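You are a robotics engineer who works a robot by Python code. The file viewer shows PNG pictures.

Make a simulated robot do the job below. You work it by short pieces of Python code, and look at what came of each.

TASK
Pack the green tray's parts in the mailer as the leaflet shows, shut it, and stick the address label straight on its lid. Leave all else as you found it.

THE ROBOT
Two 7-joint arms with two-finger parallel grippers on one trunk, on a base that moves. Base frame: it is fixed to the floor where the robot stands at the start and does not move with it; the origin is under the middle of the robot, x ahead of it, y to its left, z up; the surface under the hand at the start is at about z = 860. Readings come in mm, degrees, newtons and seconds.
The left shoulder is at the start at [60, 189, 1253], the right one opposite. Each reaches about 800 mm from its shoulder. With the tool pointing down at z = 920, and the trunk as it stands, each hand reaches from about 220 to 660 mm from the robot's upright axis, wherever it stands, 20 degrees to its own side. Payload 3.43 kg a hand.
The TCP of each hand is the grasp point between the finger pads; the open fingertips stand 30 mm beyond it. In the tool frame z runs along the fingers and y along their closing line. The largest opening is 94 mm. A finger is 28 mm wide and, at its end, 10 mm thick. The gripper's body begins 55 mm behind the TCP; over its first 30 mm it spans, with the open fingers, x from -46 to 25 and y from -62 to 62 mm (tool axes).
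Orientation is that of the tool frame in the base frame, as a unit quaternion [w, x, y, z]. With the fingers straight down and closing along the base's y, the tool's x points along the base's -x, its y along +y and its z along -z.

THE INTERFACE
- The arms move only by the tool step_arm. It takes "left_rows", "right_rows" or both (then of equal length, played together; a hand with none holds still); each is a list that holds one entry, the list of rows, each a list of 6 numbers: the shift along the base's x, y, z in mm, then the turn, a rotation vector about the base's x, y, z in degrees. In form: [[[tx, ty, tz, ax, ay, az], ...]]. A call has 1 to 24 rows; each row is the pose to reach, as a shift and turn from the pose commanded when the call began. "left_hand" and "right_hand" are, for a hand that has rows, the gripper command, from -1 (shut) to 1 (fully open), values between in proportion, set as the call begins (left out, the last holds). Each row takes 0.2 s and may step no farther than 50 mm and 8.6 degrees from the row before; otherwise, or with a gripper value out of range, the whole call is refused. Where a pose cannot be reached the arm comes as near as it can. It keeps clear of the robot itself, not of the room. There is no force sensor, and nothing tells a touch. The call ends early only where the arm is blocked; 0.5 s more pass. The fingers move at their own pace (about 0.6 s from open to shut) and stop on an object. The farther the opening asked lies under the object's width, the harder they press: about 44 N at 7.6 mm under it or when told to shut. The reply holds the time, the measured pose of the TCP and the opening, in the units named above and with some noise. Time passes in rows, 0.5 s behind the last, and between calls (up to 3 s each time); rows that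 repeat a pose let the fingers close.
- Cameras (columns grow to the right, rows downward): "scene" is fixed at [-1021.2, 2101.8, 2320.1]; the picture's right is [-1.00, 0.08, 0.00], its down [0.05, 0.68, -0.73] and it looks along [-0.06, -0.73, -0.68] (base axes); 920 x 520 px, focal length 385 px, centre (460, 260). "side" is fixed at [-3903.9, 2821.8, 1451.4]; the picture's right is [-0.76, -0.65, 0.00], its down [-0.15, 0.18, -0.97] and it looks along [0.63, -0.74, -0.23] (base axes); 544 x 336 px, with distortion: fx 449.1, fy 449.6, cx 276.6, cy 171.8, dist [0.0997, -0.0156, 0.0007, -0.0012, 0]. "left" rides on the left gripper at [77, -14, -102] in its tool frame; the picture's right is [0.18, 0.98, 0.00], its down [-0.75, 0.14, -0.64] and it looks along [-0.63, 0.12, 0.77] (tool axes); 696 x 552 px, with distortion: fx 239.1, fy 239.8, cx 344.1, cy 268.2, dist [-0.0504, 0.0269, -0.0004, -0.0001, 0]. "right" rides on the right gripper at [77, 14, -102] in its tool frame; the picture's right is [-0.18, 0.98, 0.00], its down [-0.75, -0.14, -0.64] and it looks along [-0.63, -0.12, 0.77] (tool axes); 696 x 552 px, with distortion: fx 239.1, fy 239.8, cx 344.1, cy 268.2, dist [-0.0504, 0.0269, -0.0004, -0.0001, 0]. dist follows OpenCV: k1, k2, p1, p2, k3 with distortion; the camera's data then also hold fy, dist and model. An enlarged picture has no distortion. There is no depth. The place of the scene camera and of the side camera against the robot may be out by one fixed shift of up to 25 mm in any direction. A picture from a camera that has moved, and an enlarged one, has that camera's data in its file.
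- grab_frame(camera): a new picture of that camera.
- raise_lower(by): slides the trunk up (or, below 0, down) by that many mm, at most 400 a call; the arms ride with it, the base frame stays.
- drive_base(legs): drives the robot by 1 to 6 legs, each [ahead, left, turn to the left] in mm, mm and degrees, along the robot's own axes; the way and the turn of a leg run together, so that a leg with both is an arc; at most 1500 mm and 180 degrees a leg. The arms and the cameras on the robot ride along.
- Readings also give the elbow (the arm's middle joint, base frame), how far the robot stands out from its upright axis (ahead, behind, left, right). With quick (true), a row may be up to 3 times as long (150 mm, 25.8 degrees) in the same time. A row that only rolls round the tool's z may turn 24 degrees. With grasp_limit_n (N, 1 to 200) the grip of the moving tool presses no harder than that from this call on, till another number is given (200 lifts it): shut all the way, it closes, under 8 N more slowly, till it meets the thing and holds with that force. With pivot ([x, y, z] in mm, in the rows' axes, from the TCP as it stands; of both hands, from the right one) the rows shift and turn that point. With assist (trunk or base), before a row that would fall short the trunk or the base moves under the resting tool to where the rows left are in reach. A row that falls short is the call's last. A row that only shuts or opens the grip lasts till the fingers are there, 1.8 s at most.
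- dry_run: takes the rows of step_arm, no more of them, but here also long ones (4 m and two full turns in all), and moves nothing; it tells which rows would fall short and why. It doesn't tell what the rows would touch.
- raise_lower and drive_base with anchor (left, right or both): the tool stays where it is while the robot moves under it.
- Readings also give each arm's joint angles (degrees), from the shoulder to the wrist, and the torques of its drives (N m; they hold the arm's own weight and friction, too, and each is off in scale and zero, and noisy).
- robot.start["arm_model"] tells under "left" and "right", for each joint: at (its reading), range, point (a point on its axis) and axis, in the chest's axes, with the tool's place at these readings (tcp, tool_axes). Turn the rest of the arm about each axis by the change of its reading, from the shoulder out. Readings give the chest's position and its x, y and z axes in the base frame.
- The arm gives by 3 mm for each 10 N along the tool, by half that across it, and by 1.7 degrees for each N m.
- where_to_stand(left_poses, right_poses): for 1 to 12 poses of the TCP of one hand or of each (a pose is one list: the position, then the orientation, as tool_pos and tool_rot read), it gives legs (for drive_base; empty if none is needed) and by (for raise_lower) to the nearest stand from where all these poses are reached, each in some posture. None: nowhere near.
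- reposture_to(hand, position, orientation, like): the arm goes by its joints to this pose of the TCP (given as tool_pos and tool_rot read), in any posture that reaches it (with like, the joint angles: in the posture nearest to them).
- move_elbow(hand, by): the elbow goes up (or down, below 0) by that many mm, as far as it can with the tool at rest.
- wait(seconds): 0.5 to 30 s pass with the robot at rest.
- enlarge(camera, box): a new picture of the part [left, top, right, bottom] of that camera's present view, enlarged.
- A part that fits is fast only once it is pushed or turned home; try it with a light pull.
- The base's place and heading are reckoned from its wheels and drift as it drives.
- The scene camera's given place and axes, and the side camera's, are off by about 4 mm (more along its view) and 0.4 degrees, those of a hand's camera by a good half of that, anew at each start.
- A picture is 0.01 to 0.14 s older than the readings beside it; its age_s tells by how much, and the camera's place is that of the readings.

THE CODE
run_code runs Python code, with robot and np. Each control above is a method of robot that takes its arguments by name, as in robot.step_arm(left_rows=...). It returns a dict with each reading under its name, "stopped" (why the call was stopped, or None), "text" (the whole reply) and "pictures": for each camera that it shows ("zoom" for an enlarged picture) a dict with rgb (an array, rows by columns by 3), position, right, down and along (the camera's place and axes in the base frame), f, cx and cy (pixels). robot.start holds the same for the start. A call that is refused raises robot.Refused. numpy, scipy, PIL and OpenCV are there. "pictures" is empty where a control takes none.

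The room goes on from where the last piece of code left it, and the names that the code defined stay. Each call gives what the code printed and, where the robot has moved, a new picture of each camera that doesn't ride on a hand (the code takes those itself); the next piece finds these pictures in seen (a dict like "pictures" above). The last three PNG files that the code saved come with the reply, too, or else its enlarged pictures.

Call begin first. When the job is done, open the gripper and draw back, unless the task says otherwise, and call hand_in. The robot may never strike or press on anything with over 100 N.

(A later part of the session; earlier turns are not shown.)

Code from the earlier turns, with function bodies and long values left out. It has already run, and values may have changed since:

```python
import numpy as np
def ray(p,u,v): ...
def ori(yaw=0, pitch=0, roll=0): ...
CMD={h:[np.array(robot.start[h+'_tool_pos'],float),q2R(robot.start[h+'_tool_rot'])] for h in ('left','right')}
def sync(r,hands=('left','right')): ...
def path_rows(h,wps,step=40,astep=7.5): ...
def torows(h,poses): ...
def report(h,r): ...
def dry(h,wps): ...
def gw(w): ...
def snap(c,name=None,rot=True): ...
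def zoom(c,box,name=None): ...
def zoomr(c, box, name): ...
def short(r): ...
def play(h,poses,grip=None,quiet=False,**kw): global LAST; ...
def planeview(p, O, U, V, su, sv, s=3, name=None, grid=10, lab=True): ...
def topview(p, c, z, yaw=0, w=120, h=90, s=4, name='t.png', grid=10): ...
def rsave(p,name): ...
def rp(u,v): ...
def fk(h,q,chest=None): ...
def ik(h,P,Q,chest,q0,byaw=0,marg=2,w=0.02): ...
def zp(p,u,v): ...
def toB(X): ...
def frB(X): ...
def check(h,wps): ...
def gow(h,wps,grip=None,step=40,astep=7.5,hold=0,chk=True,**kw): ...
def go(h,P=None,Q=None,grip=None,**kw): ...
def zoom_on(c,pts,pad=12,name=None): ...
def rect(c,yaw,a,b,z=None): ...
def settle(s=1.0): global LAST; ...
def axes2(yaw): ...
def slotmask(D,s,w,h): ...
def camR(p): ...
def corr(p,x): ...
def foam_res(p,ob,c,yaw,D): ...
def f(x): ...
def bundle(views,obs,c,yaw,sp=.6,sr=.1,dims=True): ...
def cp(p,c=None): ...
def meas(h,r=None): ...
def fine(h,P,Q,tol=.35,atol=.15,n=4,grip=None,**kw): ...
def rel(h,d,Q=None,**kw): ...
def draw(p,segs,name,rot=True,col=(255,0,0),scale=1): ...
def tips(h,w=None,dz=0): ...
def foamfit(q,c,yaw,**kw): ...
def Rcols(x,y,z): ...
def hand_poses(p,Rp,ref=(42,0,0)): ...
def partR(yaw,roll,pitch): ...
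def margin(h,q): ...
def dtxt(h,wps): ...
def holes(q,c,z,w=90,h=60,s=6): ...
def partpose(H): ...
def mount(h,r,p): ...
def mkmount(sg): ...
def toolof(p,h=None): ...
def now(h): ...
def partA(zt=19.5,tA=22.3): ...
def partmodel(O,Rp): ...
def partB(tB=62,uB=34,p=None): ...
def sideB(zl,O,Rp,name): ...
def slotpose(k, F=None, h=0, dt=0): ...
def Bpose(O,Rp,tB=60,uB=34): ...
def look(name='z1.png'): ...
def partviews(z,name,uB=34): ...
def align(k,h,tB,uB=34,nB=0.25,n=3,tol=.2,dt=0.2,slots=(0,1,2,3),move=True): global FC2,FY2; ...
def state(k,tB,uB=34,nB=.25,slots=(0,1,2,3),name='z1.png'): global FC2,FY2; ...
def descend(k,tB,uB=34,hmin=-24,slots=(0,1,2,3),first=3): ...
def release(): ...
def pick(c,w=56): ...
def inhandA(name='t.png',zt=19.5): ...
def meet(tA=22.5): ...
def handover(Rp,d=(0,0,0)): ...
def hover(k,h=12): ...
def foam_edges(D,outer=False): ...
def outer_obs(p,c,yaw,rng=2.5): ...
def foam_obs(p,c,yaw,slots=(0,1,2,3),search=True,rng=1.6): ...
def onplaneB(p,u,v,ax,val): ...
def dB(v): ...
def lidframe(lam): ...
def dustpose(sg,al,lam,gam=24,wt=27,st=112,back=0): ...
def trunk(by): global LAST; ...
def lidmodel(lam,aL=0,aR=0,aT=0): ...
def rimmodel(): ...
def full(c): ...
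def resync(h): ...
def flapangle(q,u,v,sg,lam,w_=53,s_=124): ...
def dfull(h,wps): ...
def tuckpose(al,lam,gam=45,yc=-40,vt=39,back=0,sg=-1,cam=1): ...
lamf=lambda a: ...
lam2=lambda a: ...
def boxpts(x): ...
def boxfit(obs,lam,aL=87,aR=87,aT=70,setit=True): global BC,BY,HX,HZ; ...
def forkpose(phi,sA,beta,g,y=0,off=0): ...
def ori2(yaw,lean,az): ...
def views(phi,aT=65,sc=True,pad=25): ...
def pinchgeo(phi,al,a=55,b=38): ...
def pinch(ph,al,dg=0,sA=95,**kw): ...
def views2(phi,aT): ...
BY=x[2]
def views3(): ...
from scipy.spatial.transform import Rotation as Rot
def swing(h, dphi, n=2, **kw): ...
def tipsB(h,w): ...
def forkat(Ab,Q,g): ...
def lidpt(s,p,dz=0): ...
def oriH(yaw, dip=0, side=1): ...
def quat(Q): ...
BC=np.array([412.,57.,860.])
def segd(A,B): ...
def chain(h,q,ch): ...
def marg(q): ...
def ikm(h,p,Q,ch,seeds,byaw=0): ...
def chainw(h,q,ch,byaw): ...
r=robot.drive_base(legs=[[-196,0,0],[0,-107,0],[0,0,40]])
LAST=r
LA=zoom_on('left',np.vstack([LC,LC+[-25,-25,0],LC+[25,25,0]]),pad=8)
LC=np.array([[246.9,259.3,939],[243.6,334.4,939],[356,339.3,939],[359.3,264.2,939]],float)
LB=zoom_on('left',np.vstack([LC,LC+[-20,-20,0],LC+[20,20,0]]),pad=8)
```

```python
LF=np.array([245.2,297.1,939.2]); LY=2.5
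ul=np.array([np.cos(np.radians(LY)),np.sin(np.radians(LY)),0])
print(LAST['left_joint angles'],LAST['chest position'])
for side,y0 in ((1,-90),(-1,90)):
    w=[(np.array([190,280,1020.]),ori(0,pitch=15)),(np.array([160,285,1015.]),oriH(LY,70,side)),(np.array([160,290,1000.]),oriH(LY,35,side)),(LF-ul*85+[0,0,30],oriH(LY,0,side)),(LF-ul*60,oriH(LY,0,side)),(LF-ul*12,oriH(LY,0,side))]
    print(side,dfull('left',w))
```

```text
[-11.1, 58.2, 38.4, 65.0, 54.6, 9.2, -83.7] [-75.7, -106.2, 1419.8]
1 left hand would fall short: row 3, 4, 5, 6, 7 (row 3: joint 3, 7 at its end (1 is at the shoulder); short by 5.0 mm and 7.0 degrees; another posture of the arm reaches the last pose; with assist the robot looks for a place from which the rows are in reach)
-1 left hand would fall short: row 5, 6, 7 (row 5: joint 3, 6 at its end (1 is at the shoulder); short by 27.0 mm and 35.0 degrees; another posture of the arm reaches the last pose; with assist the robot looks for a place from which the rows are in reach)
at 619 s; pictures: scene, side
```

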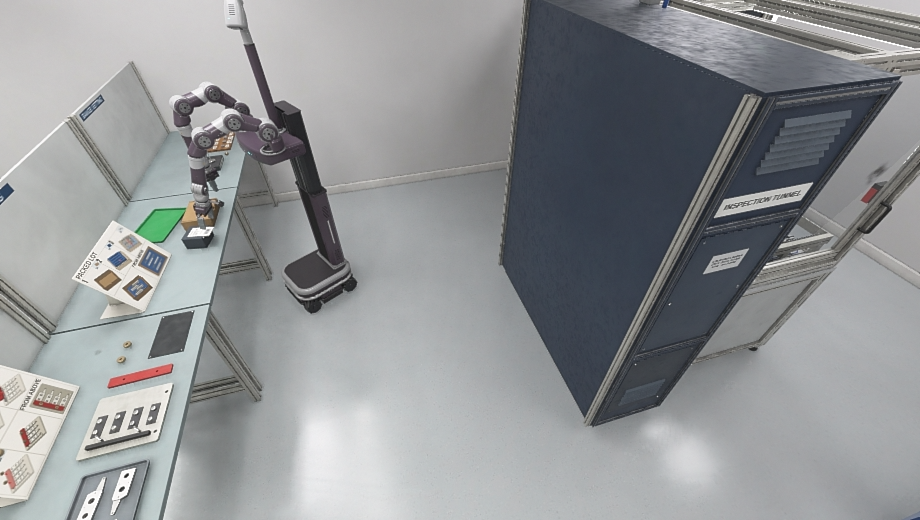

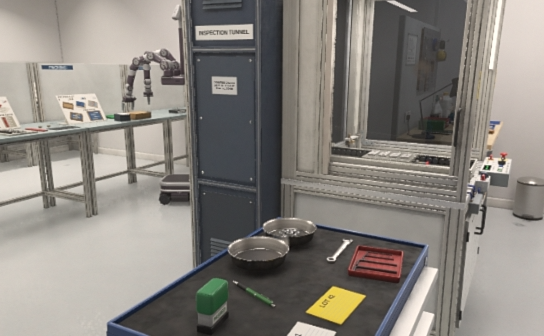

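```python
go('left',np.array([140,285,1030.]),ori(0,pitch=5),grip=gw(30),step=30,hold=1)
q0=np.array(LAST['left_joint angles']); ch=LAST['chest position']; hy=41.3; print(q0,ch)
np.set_printoptions(precision=0,suppress=True)
PT=np.array([135,292,1010.])
for side in (1,-1):
    q1,m=ikm('left',PT,oriH(LY,0,side),ch,[[10,90,45,50,-50,-90,-90*side]],hy); print(side,q1,m)
    for t in np.linspace(0,1,6):
        P,Q,pts,ax=fk('left',q0+(q1-q0)*t); Rb=Rot.from_euler('z',hy,degrees=True)
        print('   ',Rb.apply(P+Q.apply([0,0,30]))+ch,Rb.apply(P+Q.apply([77,-14,-102]))+ch)
    if side==1: QL1=q1
    else: QL2=q1
np.set_printoptions(precision=2,suppress=True)
```

```text
left pos [ 138.6  283.5 1031.1] err [-1.4 -1.5  1.1] aerr [-0.1  -0.27 -0.23] w 30.1 t 620.4 
[ -4.   47.7  39.6  85.3  45.3   4.5 -82.4] [-76.6, -107.0, 1419.1]
1 [ 26.  89.  50.  52. -65. -94. -99.] 15
    [ 142.  284. 1002.] [  53.  270. 1126.]
    [125. 373. 964.] [  28.  348. 1081.]
    [139. 422. 947.] [  23.  402. 1045.]
    [166. 420. 947.] [  30.  422. 1018.]
    [181. 370. 968.] [  36.  407. 1001.]
    [ 165.  293. 1010.] [ 30. 364. 996.]
-1 [ 26.  89.  50.  52. -65. -94.  81.] 15
    [ 142.  284. 1002.] [  53.  270. 1126.]
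    [125. 373. 964.] [  37.  302. 1068.]
    [139. 422. 947.] [  43.  320. 1009.]
    [166. 420. 947.] [ 63. 309. 973.]
    [181. 370. 968.] [ 71. 264. 980.]
    [ 165.  293. 1010.] [  36.  211. 1024.]
at 620 s; pictures: scene, side
```

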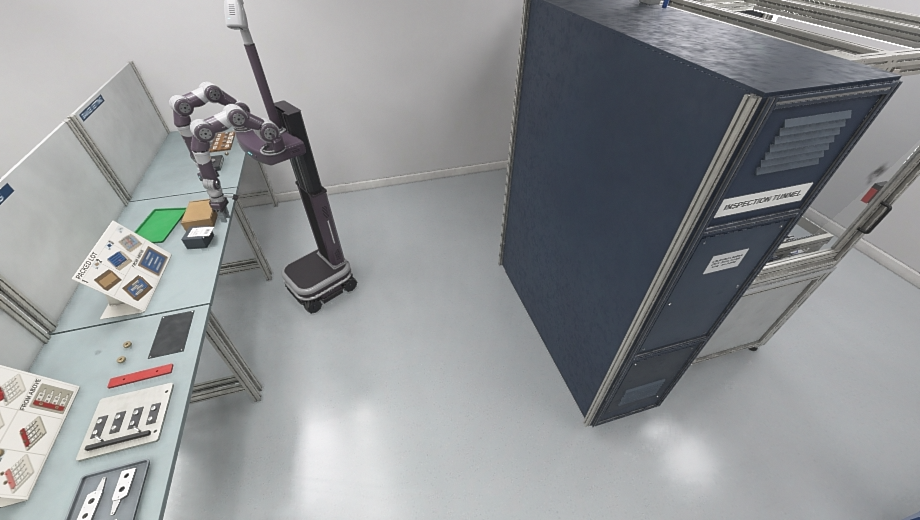

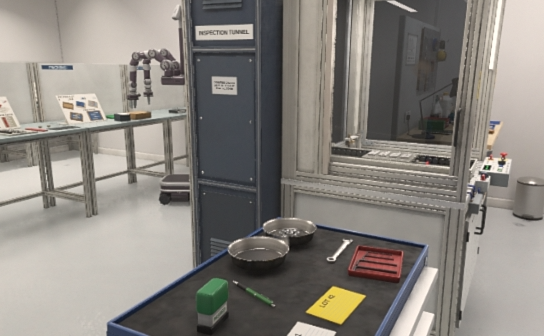

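```python
QH=oriH(LY,0,1)
r=robot.reposture_to(hand='left',position=list(map(float,PT)),orientation=quat(QH),like=list(map(float,QL1))); LAST=r; print(r['stopped'])
settle(.6); resync('left'); print(CMD['left'][0],LAST['left_joint angles'],LAST['left_elbow'],LAST['chest position'])
w=[(LF-ul*85+[0,0,20],QH),(LF-ul*55,QH),(LF-ul*12,QH),(LF-ul*40+[0,0,40],QH),(np.array([200,200,1010.]),oriH(8,10,1)),(frB((-110,0,150)),oriH(BY,20,1)),(frB((-66,0,112)),oriH(BY,20,1))]
print(dfull('left',w))
```

```text
None
[ 134.36  291.07 1016.8 ] [26.1, 83.2, 55.7, 50.6, -65.0, -93.9, -98.5] [-67.2, 290.3, 1291.4] [-76.4, -105.9, 1411.4]
every row is in reach
at 625 s; pictures: scene, side
```

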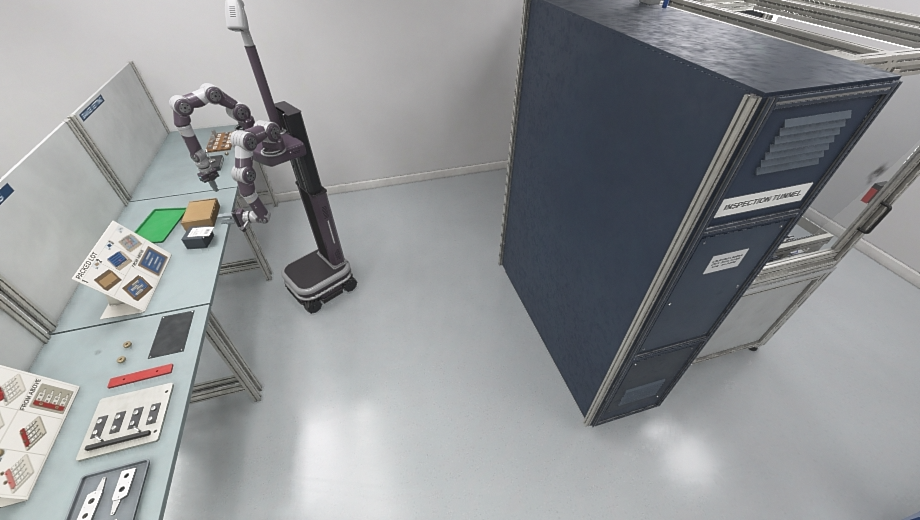

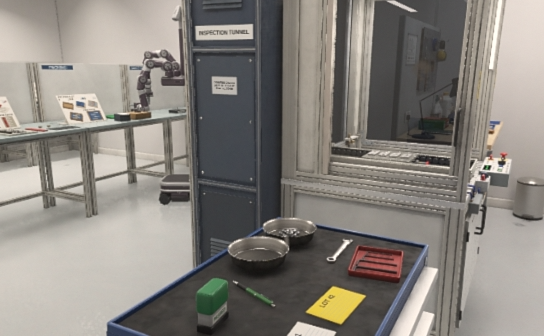

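```python
resync('right')
go('right',frB((0,70,175)),ori(BY+90),grip=1,step=30,hold=1); settle(.6)
RA=zoom_on('right',np.array([frB((a,b,65)) for a in (-100,100) for b in (-135,135)]),pad=6); draw(cp(RA),[],'z1.png',scale=2)
topview(cp(RA),BC[:2],925,yaw=BY,w=135,h=100,s=5,name='t.png')
print(LAST['right_joint angles'],LAST['right_elbow'],LAST['left_elbow'])
```

```text
right pos [ 393.2  121.7 1034.4] err [-4.13 -3.75 -0.6 ] aerr [4.69 1.96 0.84] w 94.0 t 628.1 
[-4.4, 79.1, -12.7, 93.7, -164.8, -18.3, 108.4] [312.2, 15.4, 1482.6] [-68.6, 288.7, 1289.3]
at 629 s; pictures: scene, side, z1.png, t.png
```

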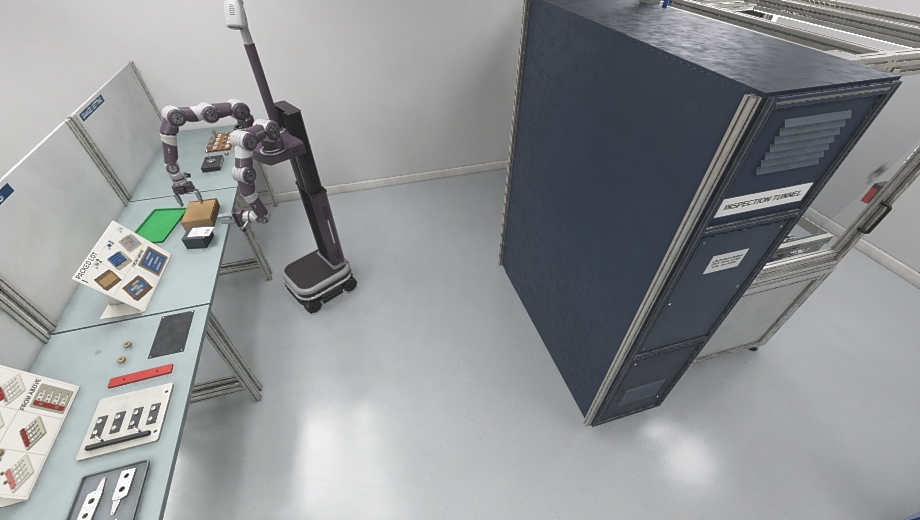

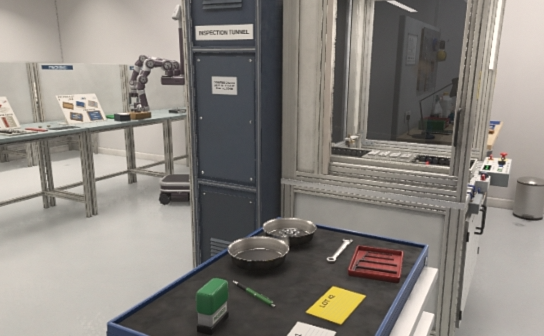

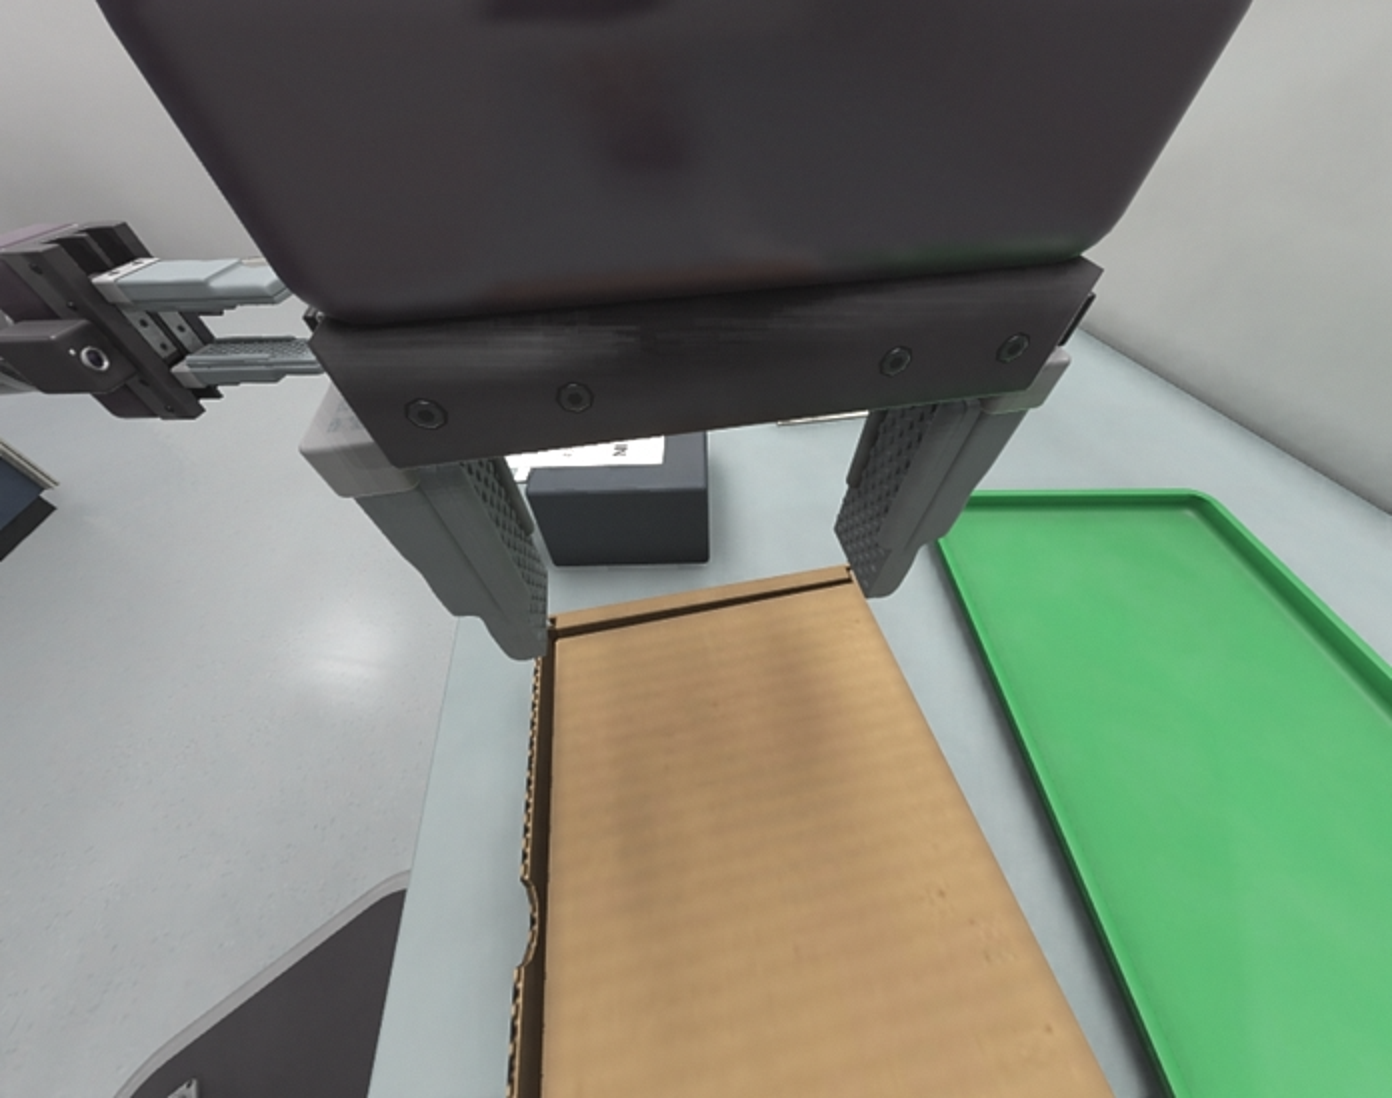

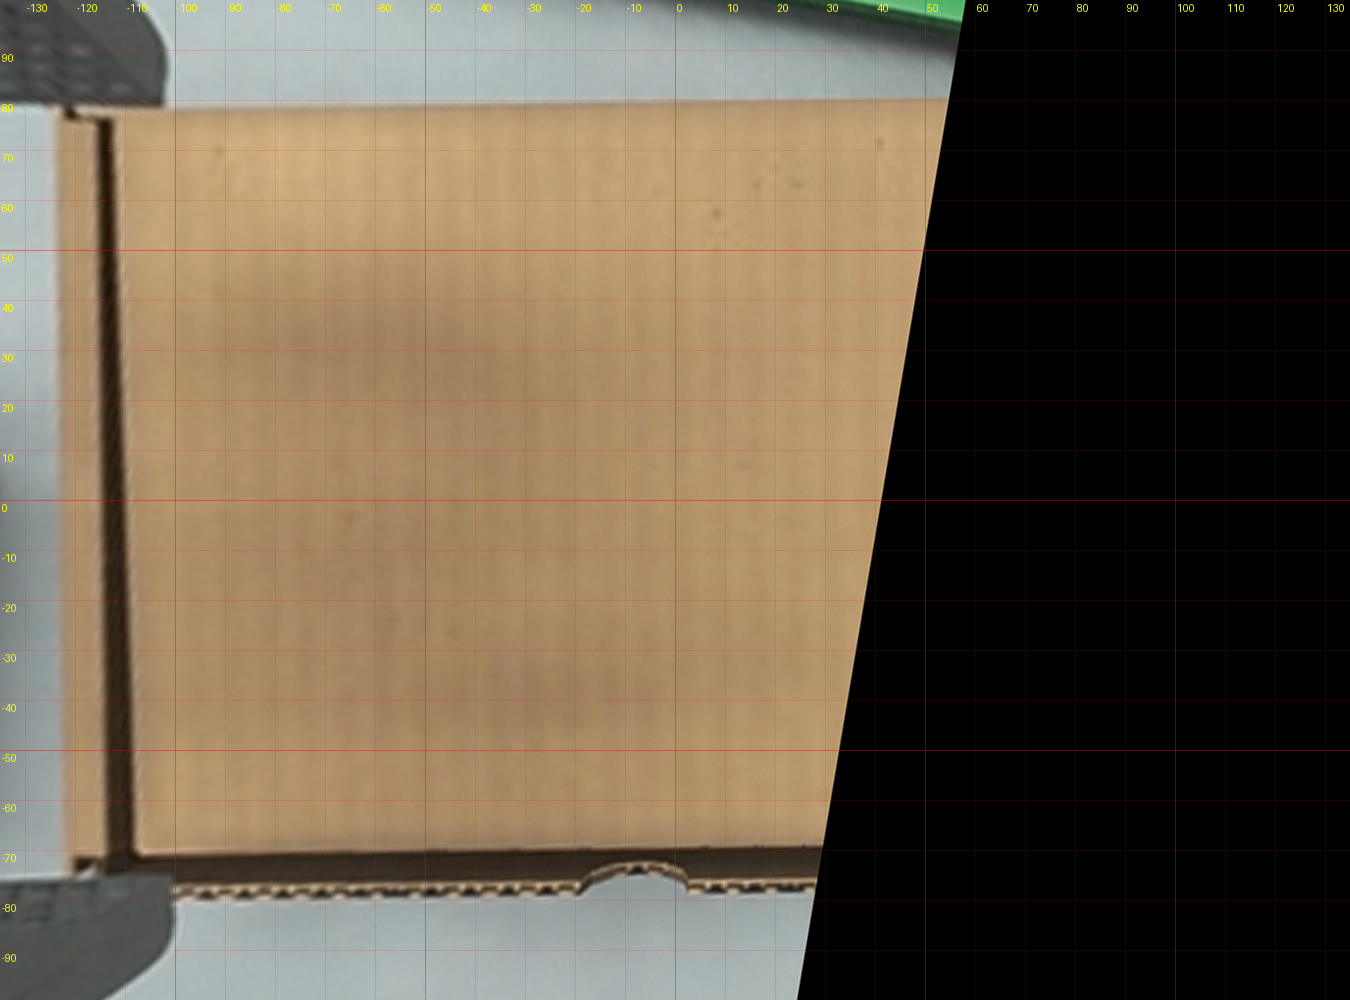

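```python
ch=LAST['chest position']; q0=np.array(LAST['right_joint angles'])
PT=frB((0,25,195)); Qv=ori(BY+90)
q1,m=ikm('right',PT,Qv,ch,[[0,70,15,75,0,15,-62]],hy); print(q1,m)
Rb=Rot.from_euler('z',hy,degrees=True)
for t in np.linspace(0,1,6):
    P,Q,pts,ax=fk('right',q0+(q1-q0)*t); print('   ',Rb.apply(P+Q.apply([0,0,30]))+ch)
r=robot.reposture_to(hand='right',position=list(map(float,PT)),orientation=quat(Qv),like=list(map(float,q1))); LAST=r; print(r['stopped'])
settle(.8); resync('right'); resync('left'); print(CMD['right'][0],LAST['right_joint angles'])
RA=cp(full('right')); rsave(RA,'z1.png')
topview(RA,BC[:2],925,yaw=BY,w=135,h=100,s=5,name='t.png')
```

```text
[ -1.71  61.08  15.35  83.11  -0.15  20.5  -58.94] 25
    [ 392.95  124.23 1006.29]
    [ 417.02  160.44 1017.82]
    [ 453.23  160.53 1027.93]
    [ 471.65  129.95 1030.35]
    [ 454.49   93.69 1026.57]
    [ 406.76   81.45 1025.  ]
None
[ 408.26   80.77 1059.32] [-1.5, 63.3, 1.0, 94.9, 0.0, 20.9, -59.6]
at 633 s; pictures: scene, side, z1.png, t.png
```

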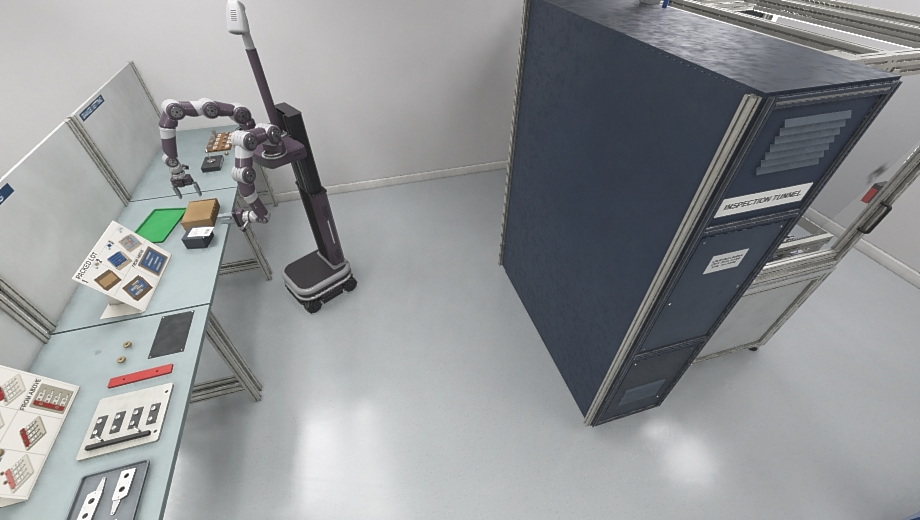

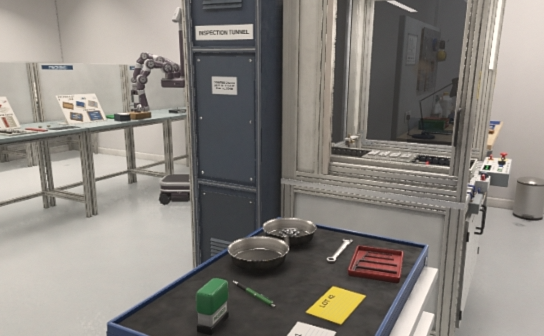

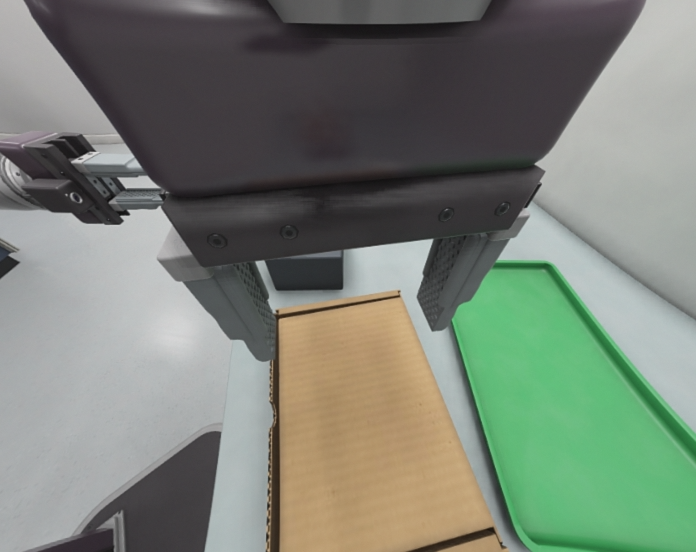

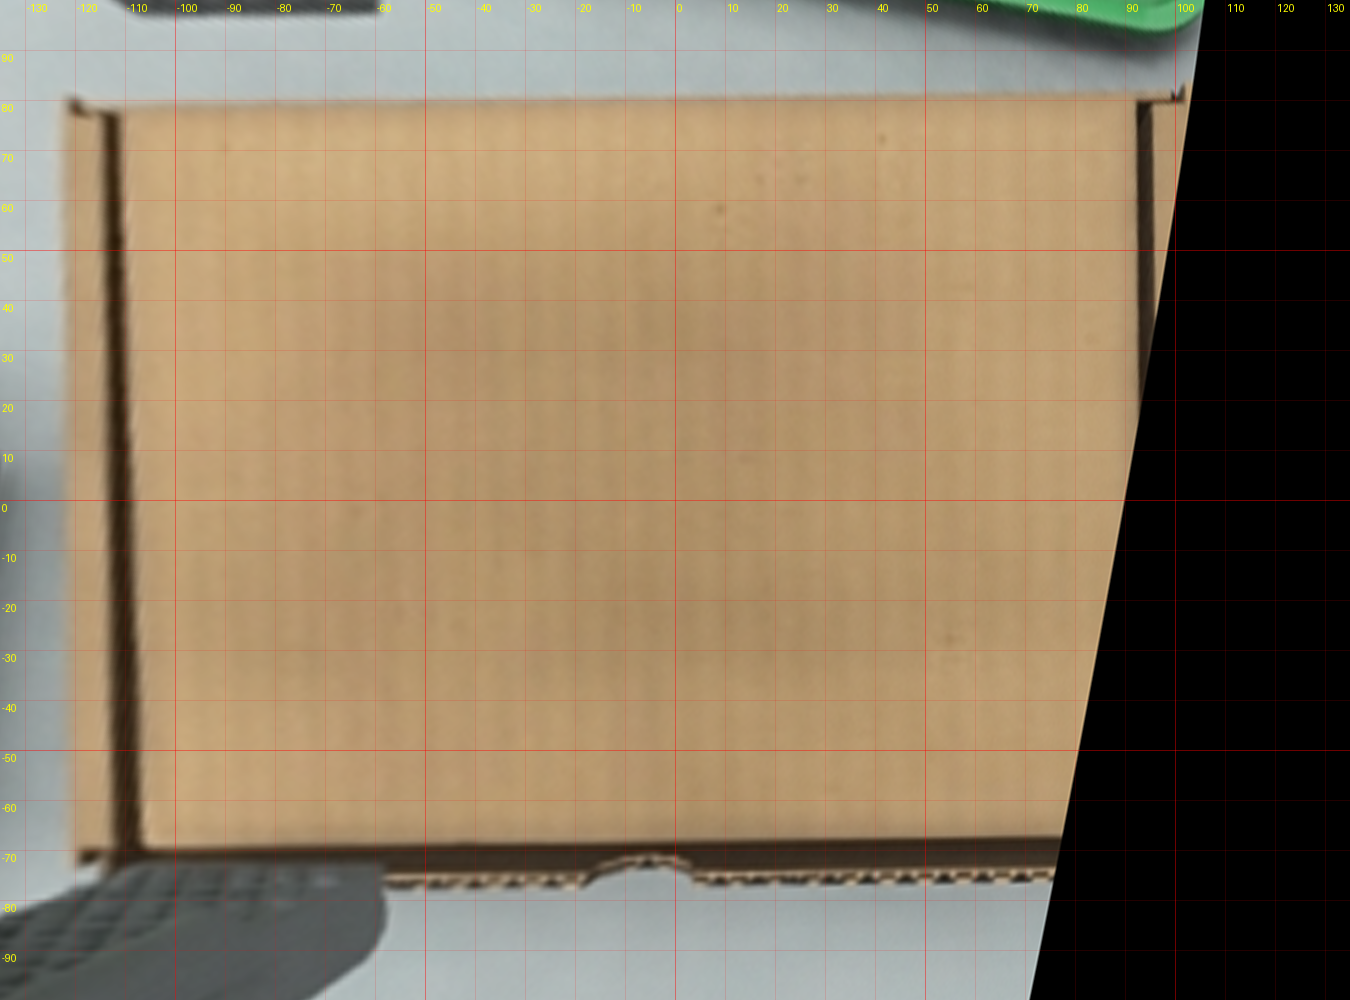

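```python
BC=frB((1.5,7.7,0)); BY=12.95; print(BC)
go('right',frB((30,-20,195)),ori(BY+90),step=30)
gow('left',[(LF-ul*85+[0,0,20],QH),(LF-ul*55,QH)],grip=gw(24),step=20,hold=1); settle(.6)
P,Q=now('left'); print(P,(Q*QH.inv()).as_rotvec(degrees=True),LAST['left_joint angles'])
def lview(name='z1.png',segs=None,far=130):
    P,Q=CMD['left']; pts=np.array([P+Q.apply(v) for v in [(20,35,-10),(20,-35,-10),(40,30,far),(-40,-30,far),(-40,30,far),(45,0,40)]])
    z=zoom_on('left',pts,pad=6); draw(cp(z),segs or [],name,scale=2); return z
z=lview(segs=[np.vstack([LC,LC[:1]])])
```

```text
[411.85  64.84 860.  ]
right pos [ 443.5   52.7 1056. ] err [-2.07  0.62  1.  ] aerr [-0.23 -0.11 -0.04] w 94.0 t 634.4 
left pos [190.6 295.9 938.4] err [ 0.35  1.2  -0.8 ] aerr [ 0.35 -0.22 -0.09] w 23.9 t 636.1 
[191.09 296.37 938.91] [ 0.16 -0.28 -0.06] [14.8, 104.2, 42.0, 32.4, -53.5, -89.5, -89.1]
at 637 s; pictures: scene, side, z1.png
```

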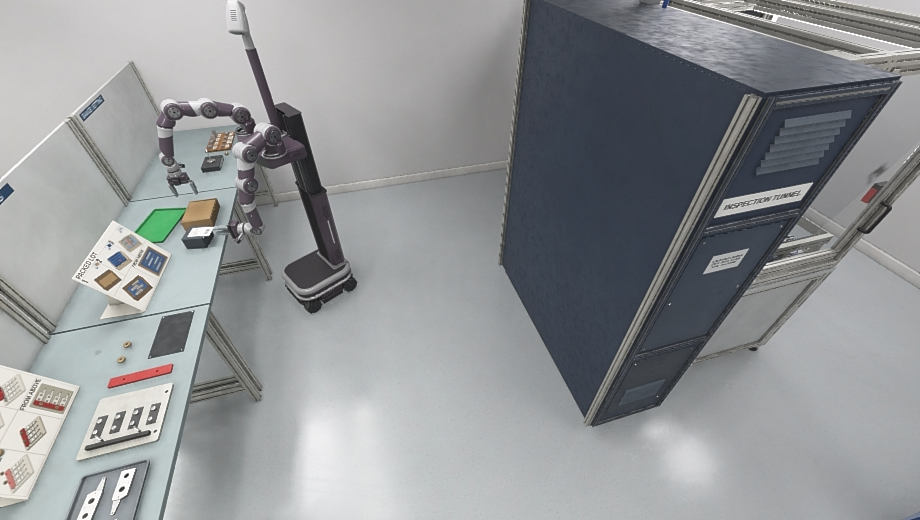

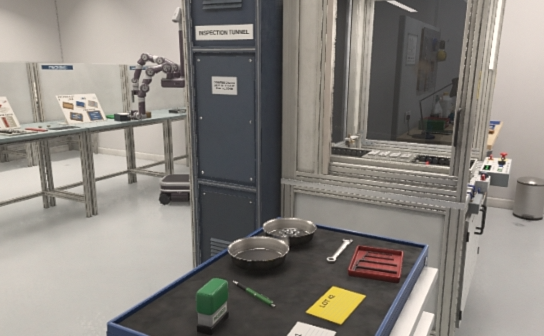

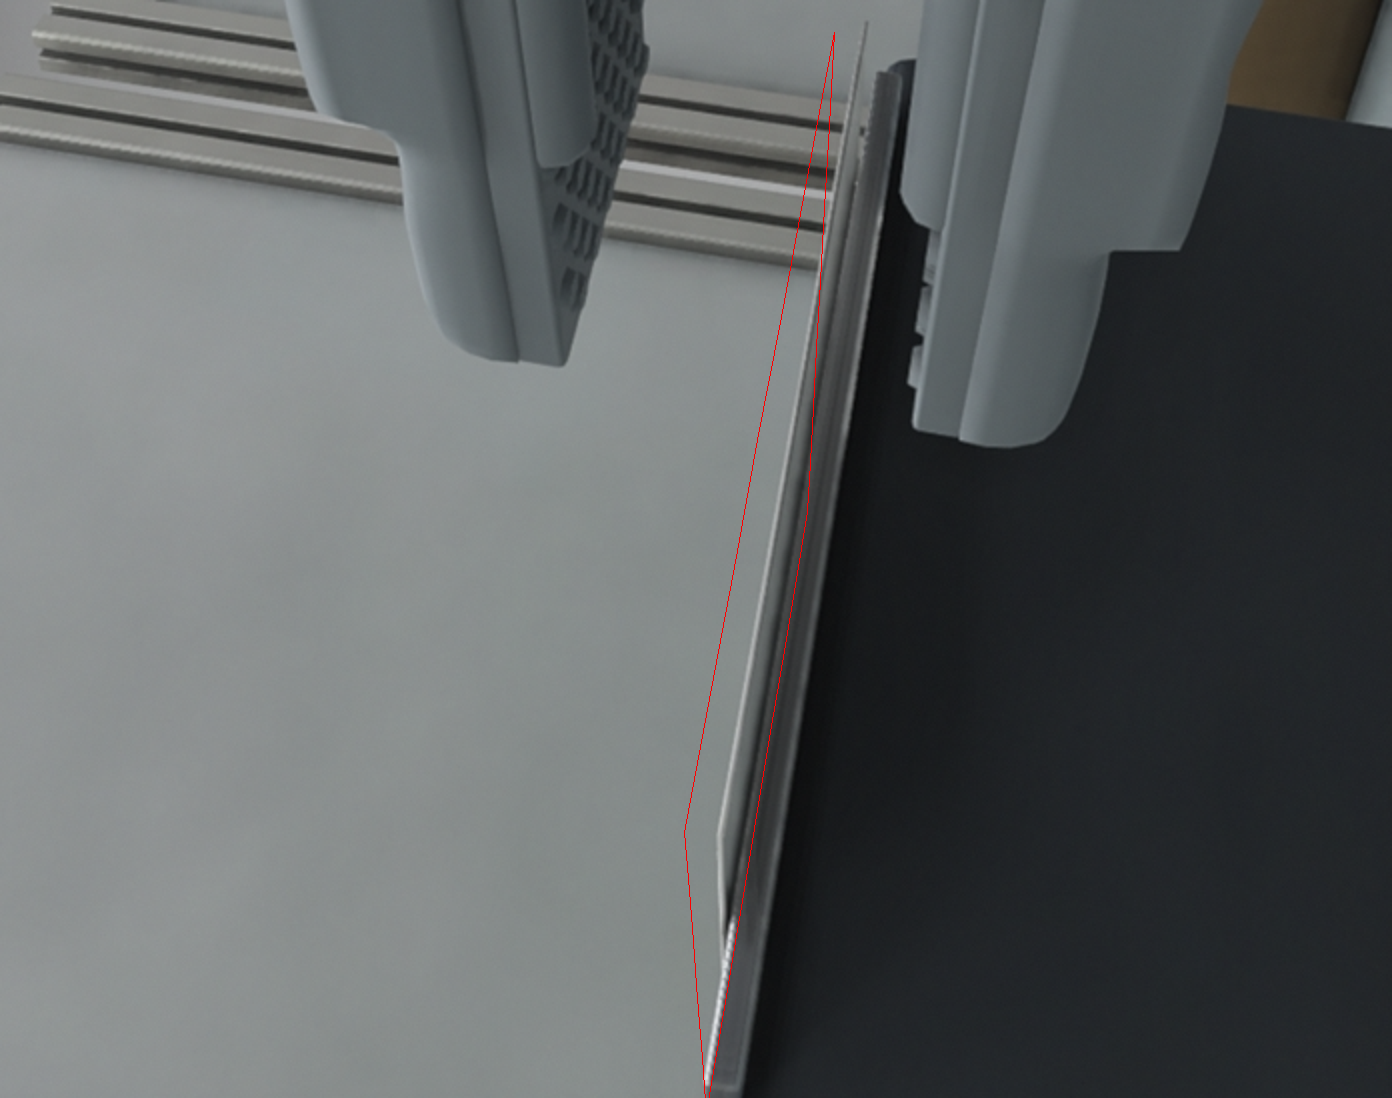

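```python
for (u,v),C in (((718,833),LC[1]),((866,20),LC[0])):
    o,d=ray(*zp(z,u/2,v/2)); t=np.dot(C-o,d); X=o+t*d; print(X,X-C)
# finger tips in the same picture
P,Q=toolof(z['full'],'left')
for (u,v),s in (((566,366),1),((913,428),-1)):
    o,d=ray(*zp(z,u/2,v/2)); C=P+Q.apply([11,s*12,30]); t=np.dot(C-o,d); print(Q.inv().apply(o+t*d-P))
print(Q.apply([0,1,0]))
```

```text
[243.58 332.94 933.89] [-0.02 -1.46 -5.11]
[245.95 257.48 933.51] [-0.95 -1.82 -5.49]
[11.2  10.14 30.44]
[ 11.51 -15.25  30.23]
[-0. -0.  1.]
at 637 s; pictures: none, as the robot has not moved
```

```python
zc=cp(z)
for (u,v),C in (((718,833),LC[1]),((866,20),LC[0])):
    o,d=ray(*zp(zc,u/2,v/2)); t=np.dot(C-o,d); X=o+t*d; print(X,X-C,Q.inv().apply(X-P))
for (u,v),s in (((566,366),1),((913,428),-1)):
    o,d=ray(*zp(zc,u/2,v/2)); C=P+Q.apply([11,s*12,30]); t=np.dot(C-o,d); print(Q.inv().apply(o+t*d-P))
print(P,CMD['left'][0])
```

```text
[243.69 334.09 936.39] [ 0.09 -0.31 -2.61] [35.44 -2.89 54.14]
[246.14 257.95 935.95] [-0.76 -1.35 -3.05] [-40.73  -3.13  53.34]
[12.08 12.77 30.39]
[ 12.2  -12.86  30.58]
[191.09 296.37 938.91] [190.25 294.7  939.2 ]
at 637 s; pictures: none, as the robot has not moved
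```

```python
P0=CMD['left'][0]+np.array([0,-1.7,-2.9])
gow('left',[(P0,QH),(P0+ul*41.5,QH)],step=8,hold=1); settle(.5)
P,Q=now('left'); print(P,(Q*QH.inv()).as_rotvec(degrees=True))
LC2=LC+[0,0,-2.9]
z=lview(far=90)
zoom('scene',[178,215,238,255],'z2.png')
```

```text
left pos [232.  294.9 933.3] err [ 0.29  0.09 -3.  ] aerr [ 0.12 -0.34  0.02] w 23.9 t 638.7 
[233.53 295.17 933.64] [ 0.18 -0.31 -0.11]
at 639 s; pictures: scene, side, z1.png, z2.png
```

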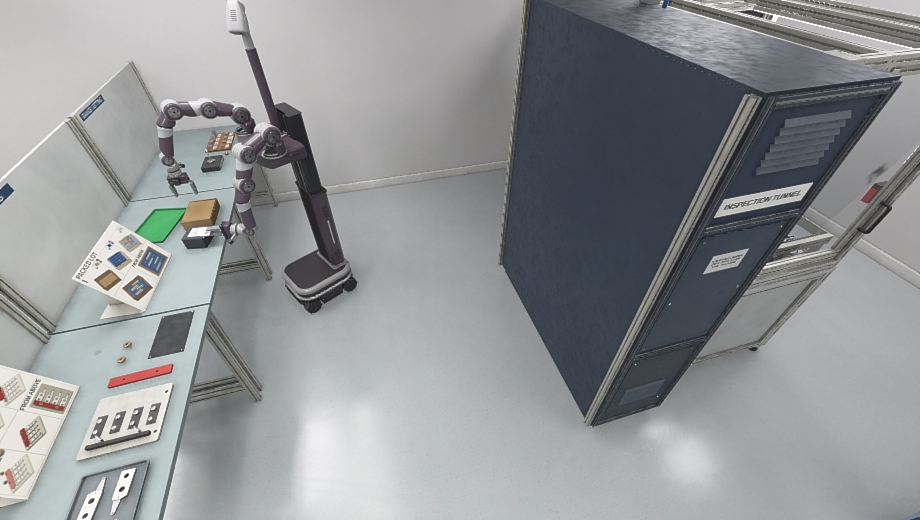

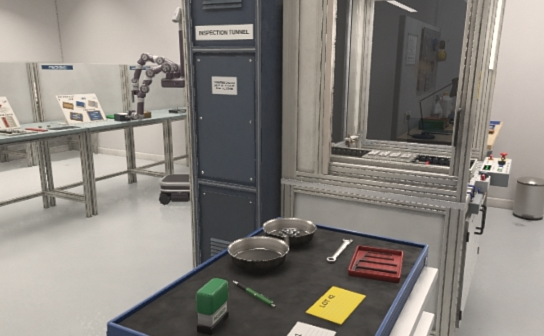

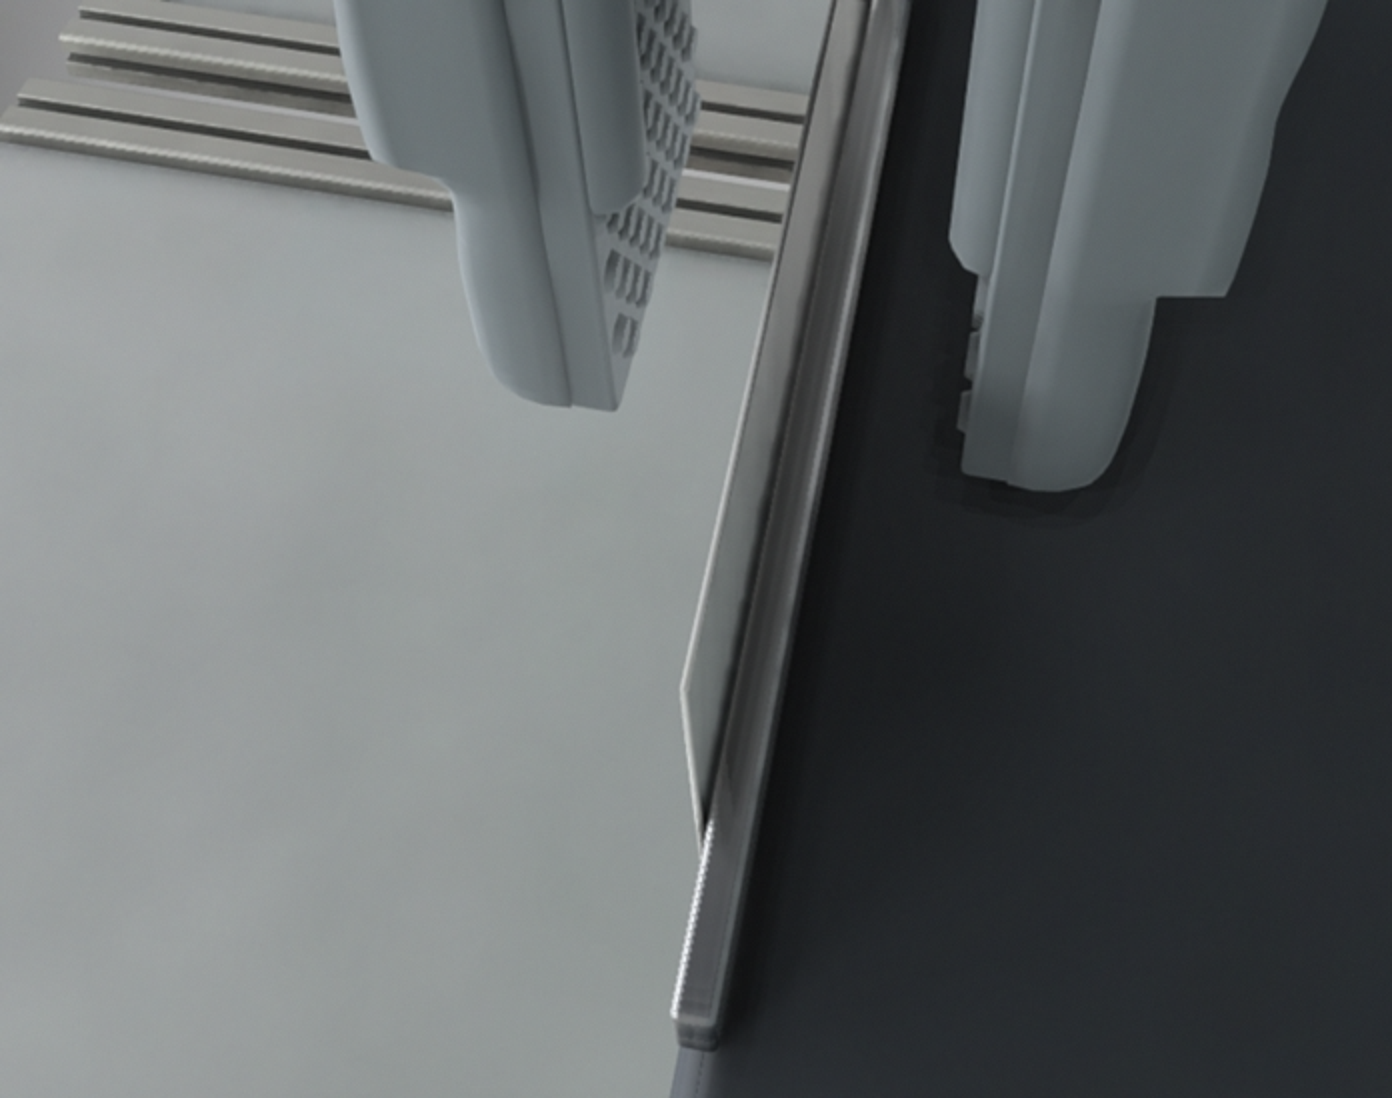

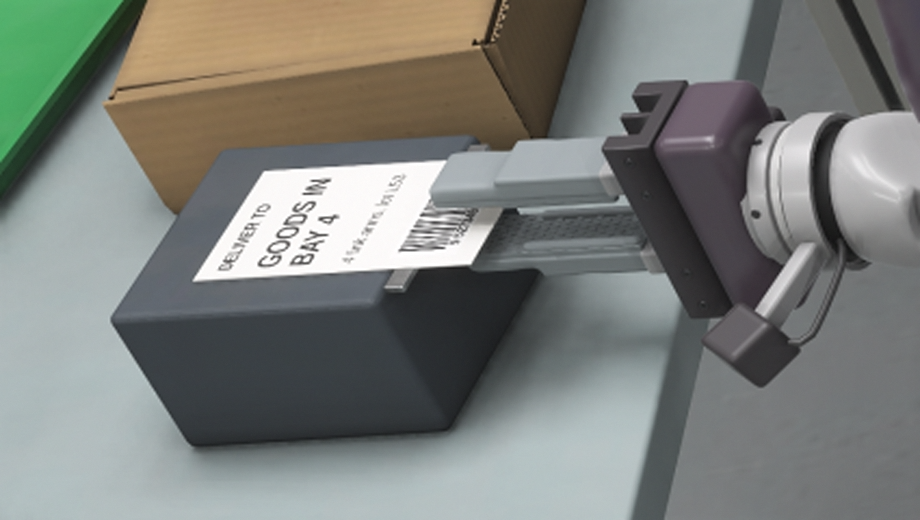

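```python
def toolpt(z,u,v,tx):
    zc=cp(z); P,Q=toolof(z['full'],'left'); o,d=ray(*zp(zc,u/2,v/2)); o=Q.inv().apply(o-P); d=Q.inv().apply(d); t=(tx-o[0])/d[0]; return o+t*d
c=toolpt(z,683,688,37.0); print(c, toolpt(z,617,410,12),toolpt(z,963,472,12), toolpt(z,675,1017,48.5))
rel('left',(0,0,c[1]),grip=gw(8),step=2,hold=3); settle(.5)
P,Q=now('left'); print(P)
z=lview(far=90)
```

```text
[37.    1.77 14.02] [12.   12.9  30.48] [ 12.   -12.96  30.95] [48.5   0.94 43.09]
left pos [234.4 297.6 935.2] err [ 2.69  2.79 -2.87] aerr [ 0.12 -0.34  0.14] w 7.9 t 640.1 
[232.27 296.39 936.85]
at 641 s; pictures: scene, side, z1.png
```

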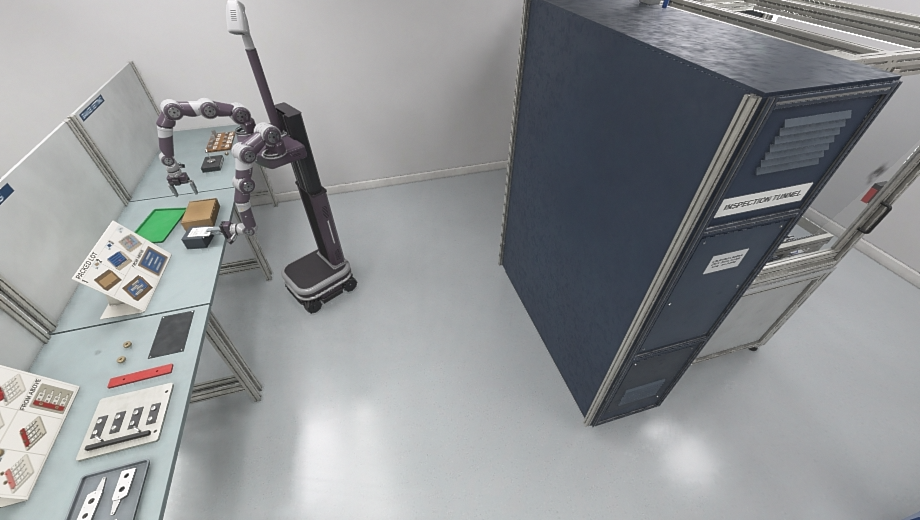

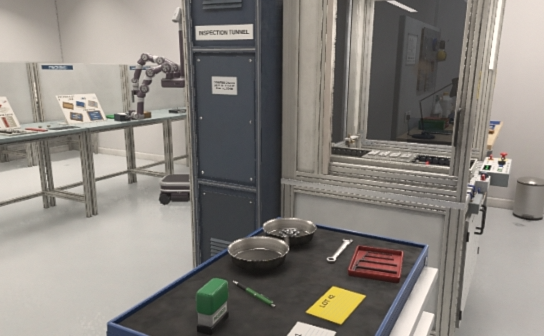

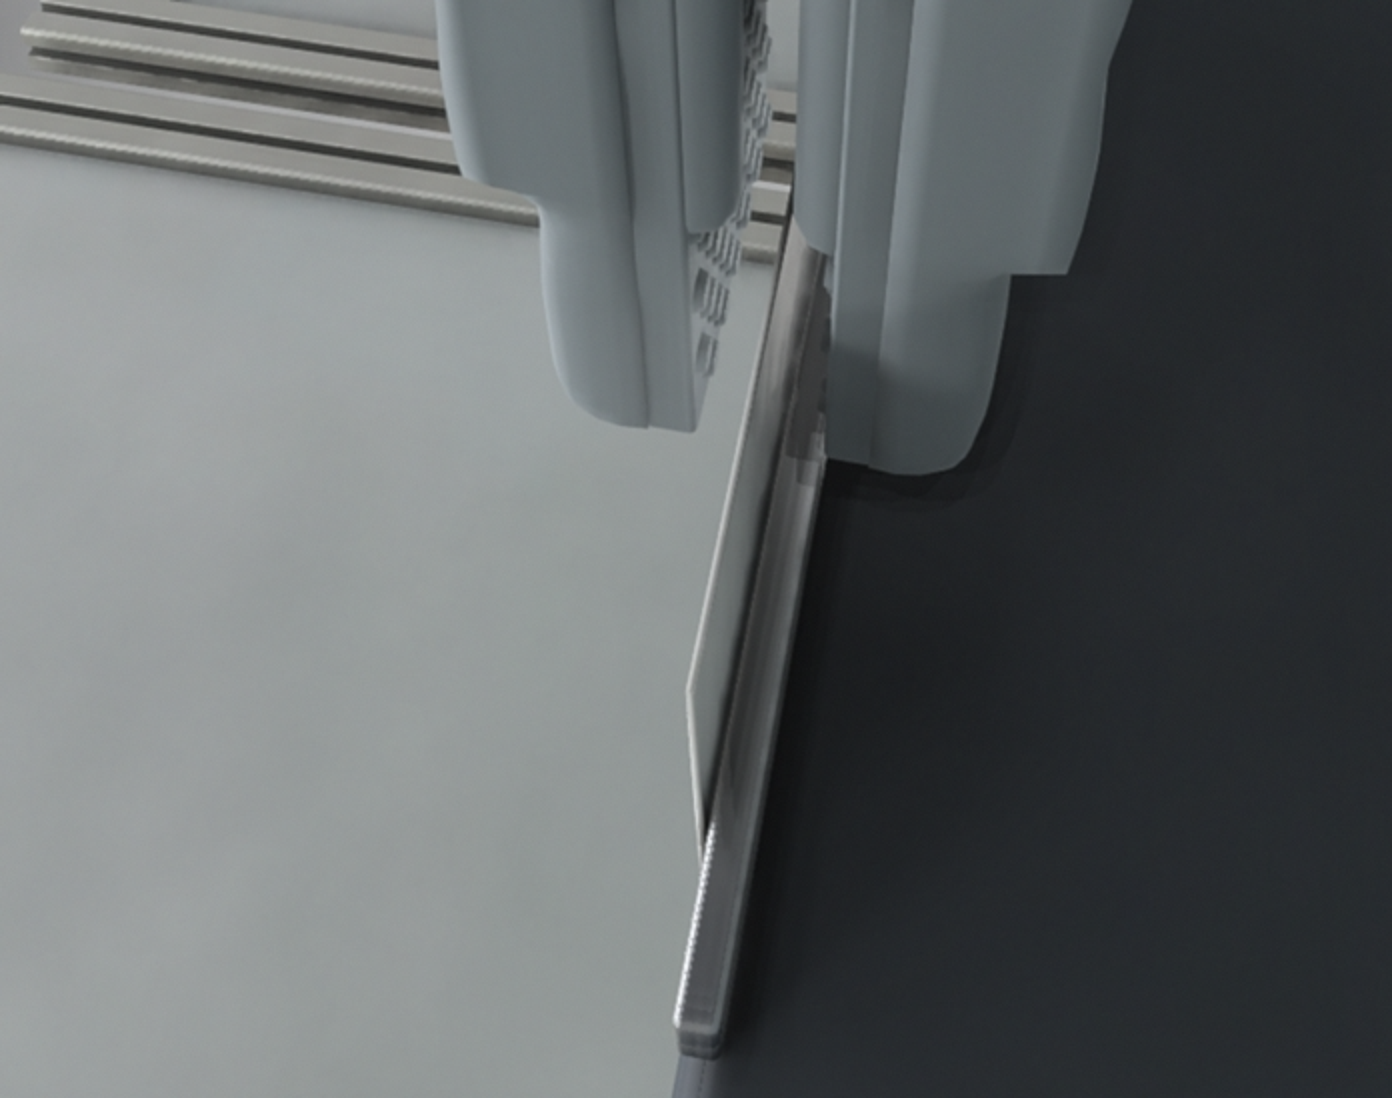

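```python
print(toolpt(z,689,692,37.0))
rel('left',(0,0,0),grip=-1,hold=4,chk=False); settle(.5)
print(LAST['left_gripper_width'],LAST['left_joint torques'])
z=lview(far=130); zoom('scene',[178,215,238,255],'z2.png')
```

```text
[37.   -0.43 12.38]
left pos [234.  297.3 935.1] err [ 2.29  2.49 -2.97] aerr [ 0.06 -0.29  0.19] w 0.0 t 642.0 
0.0 [0.0, -12.26, -3.76, -2.58, 0.12, -1.0, 0.0]
at 643 s; pictures: scene, side, z1.png, z2.png
```

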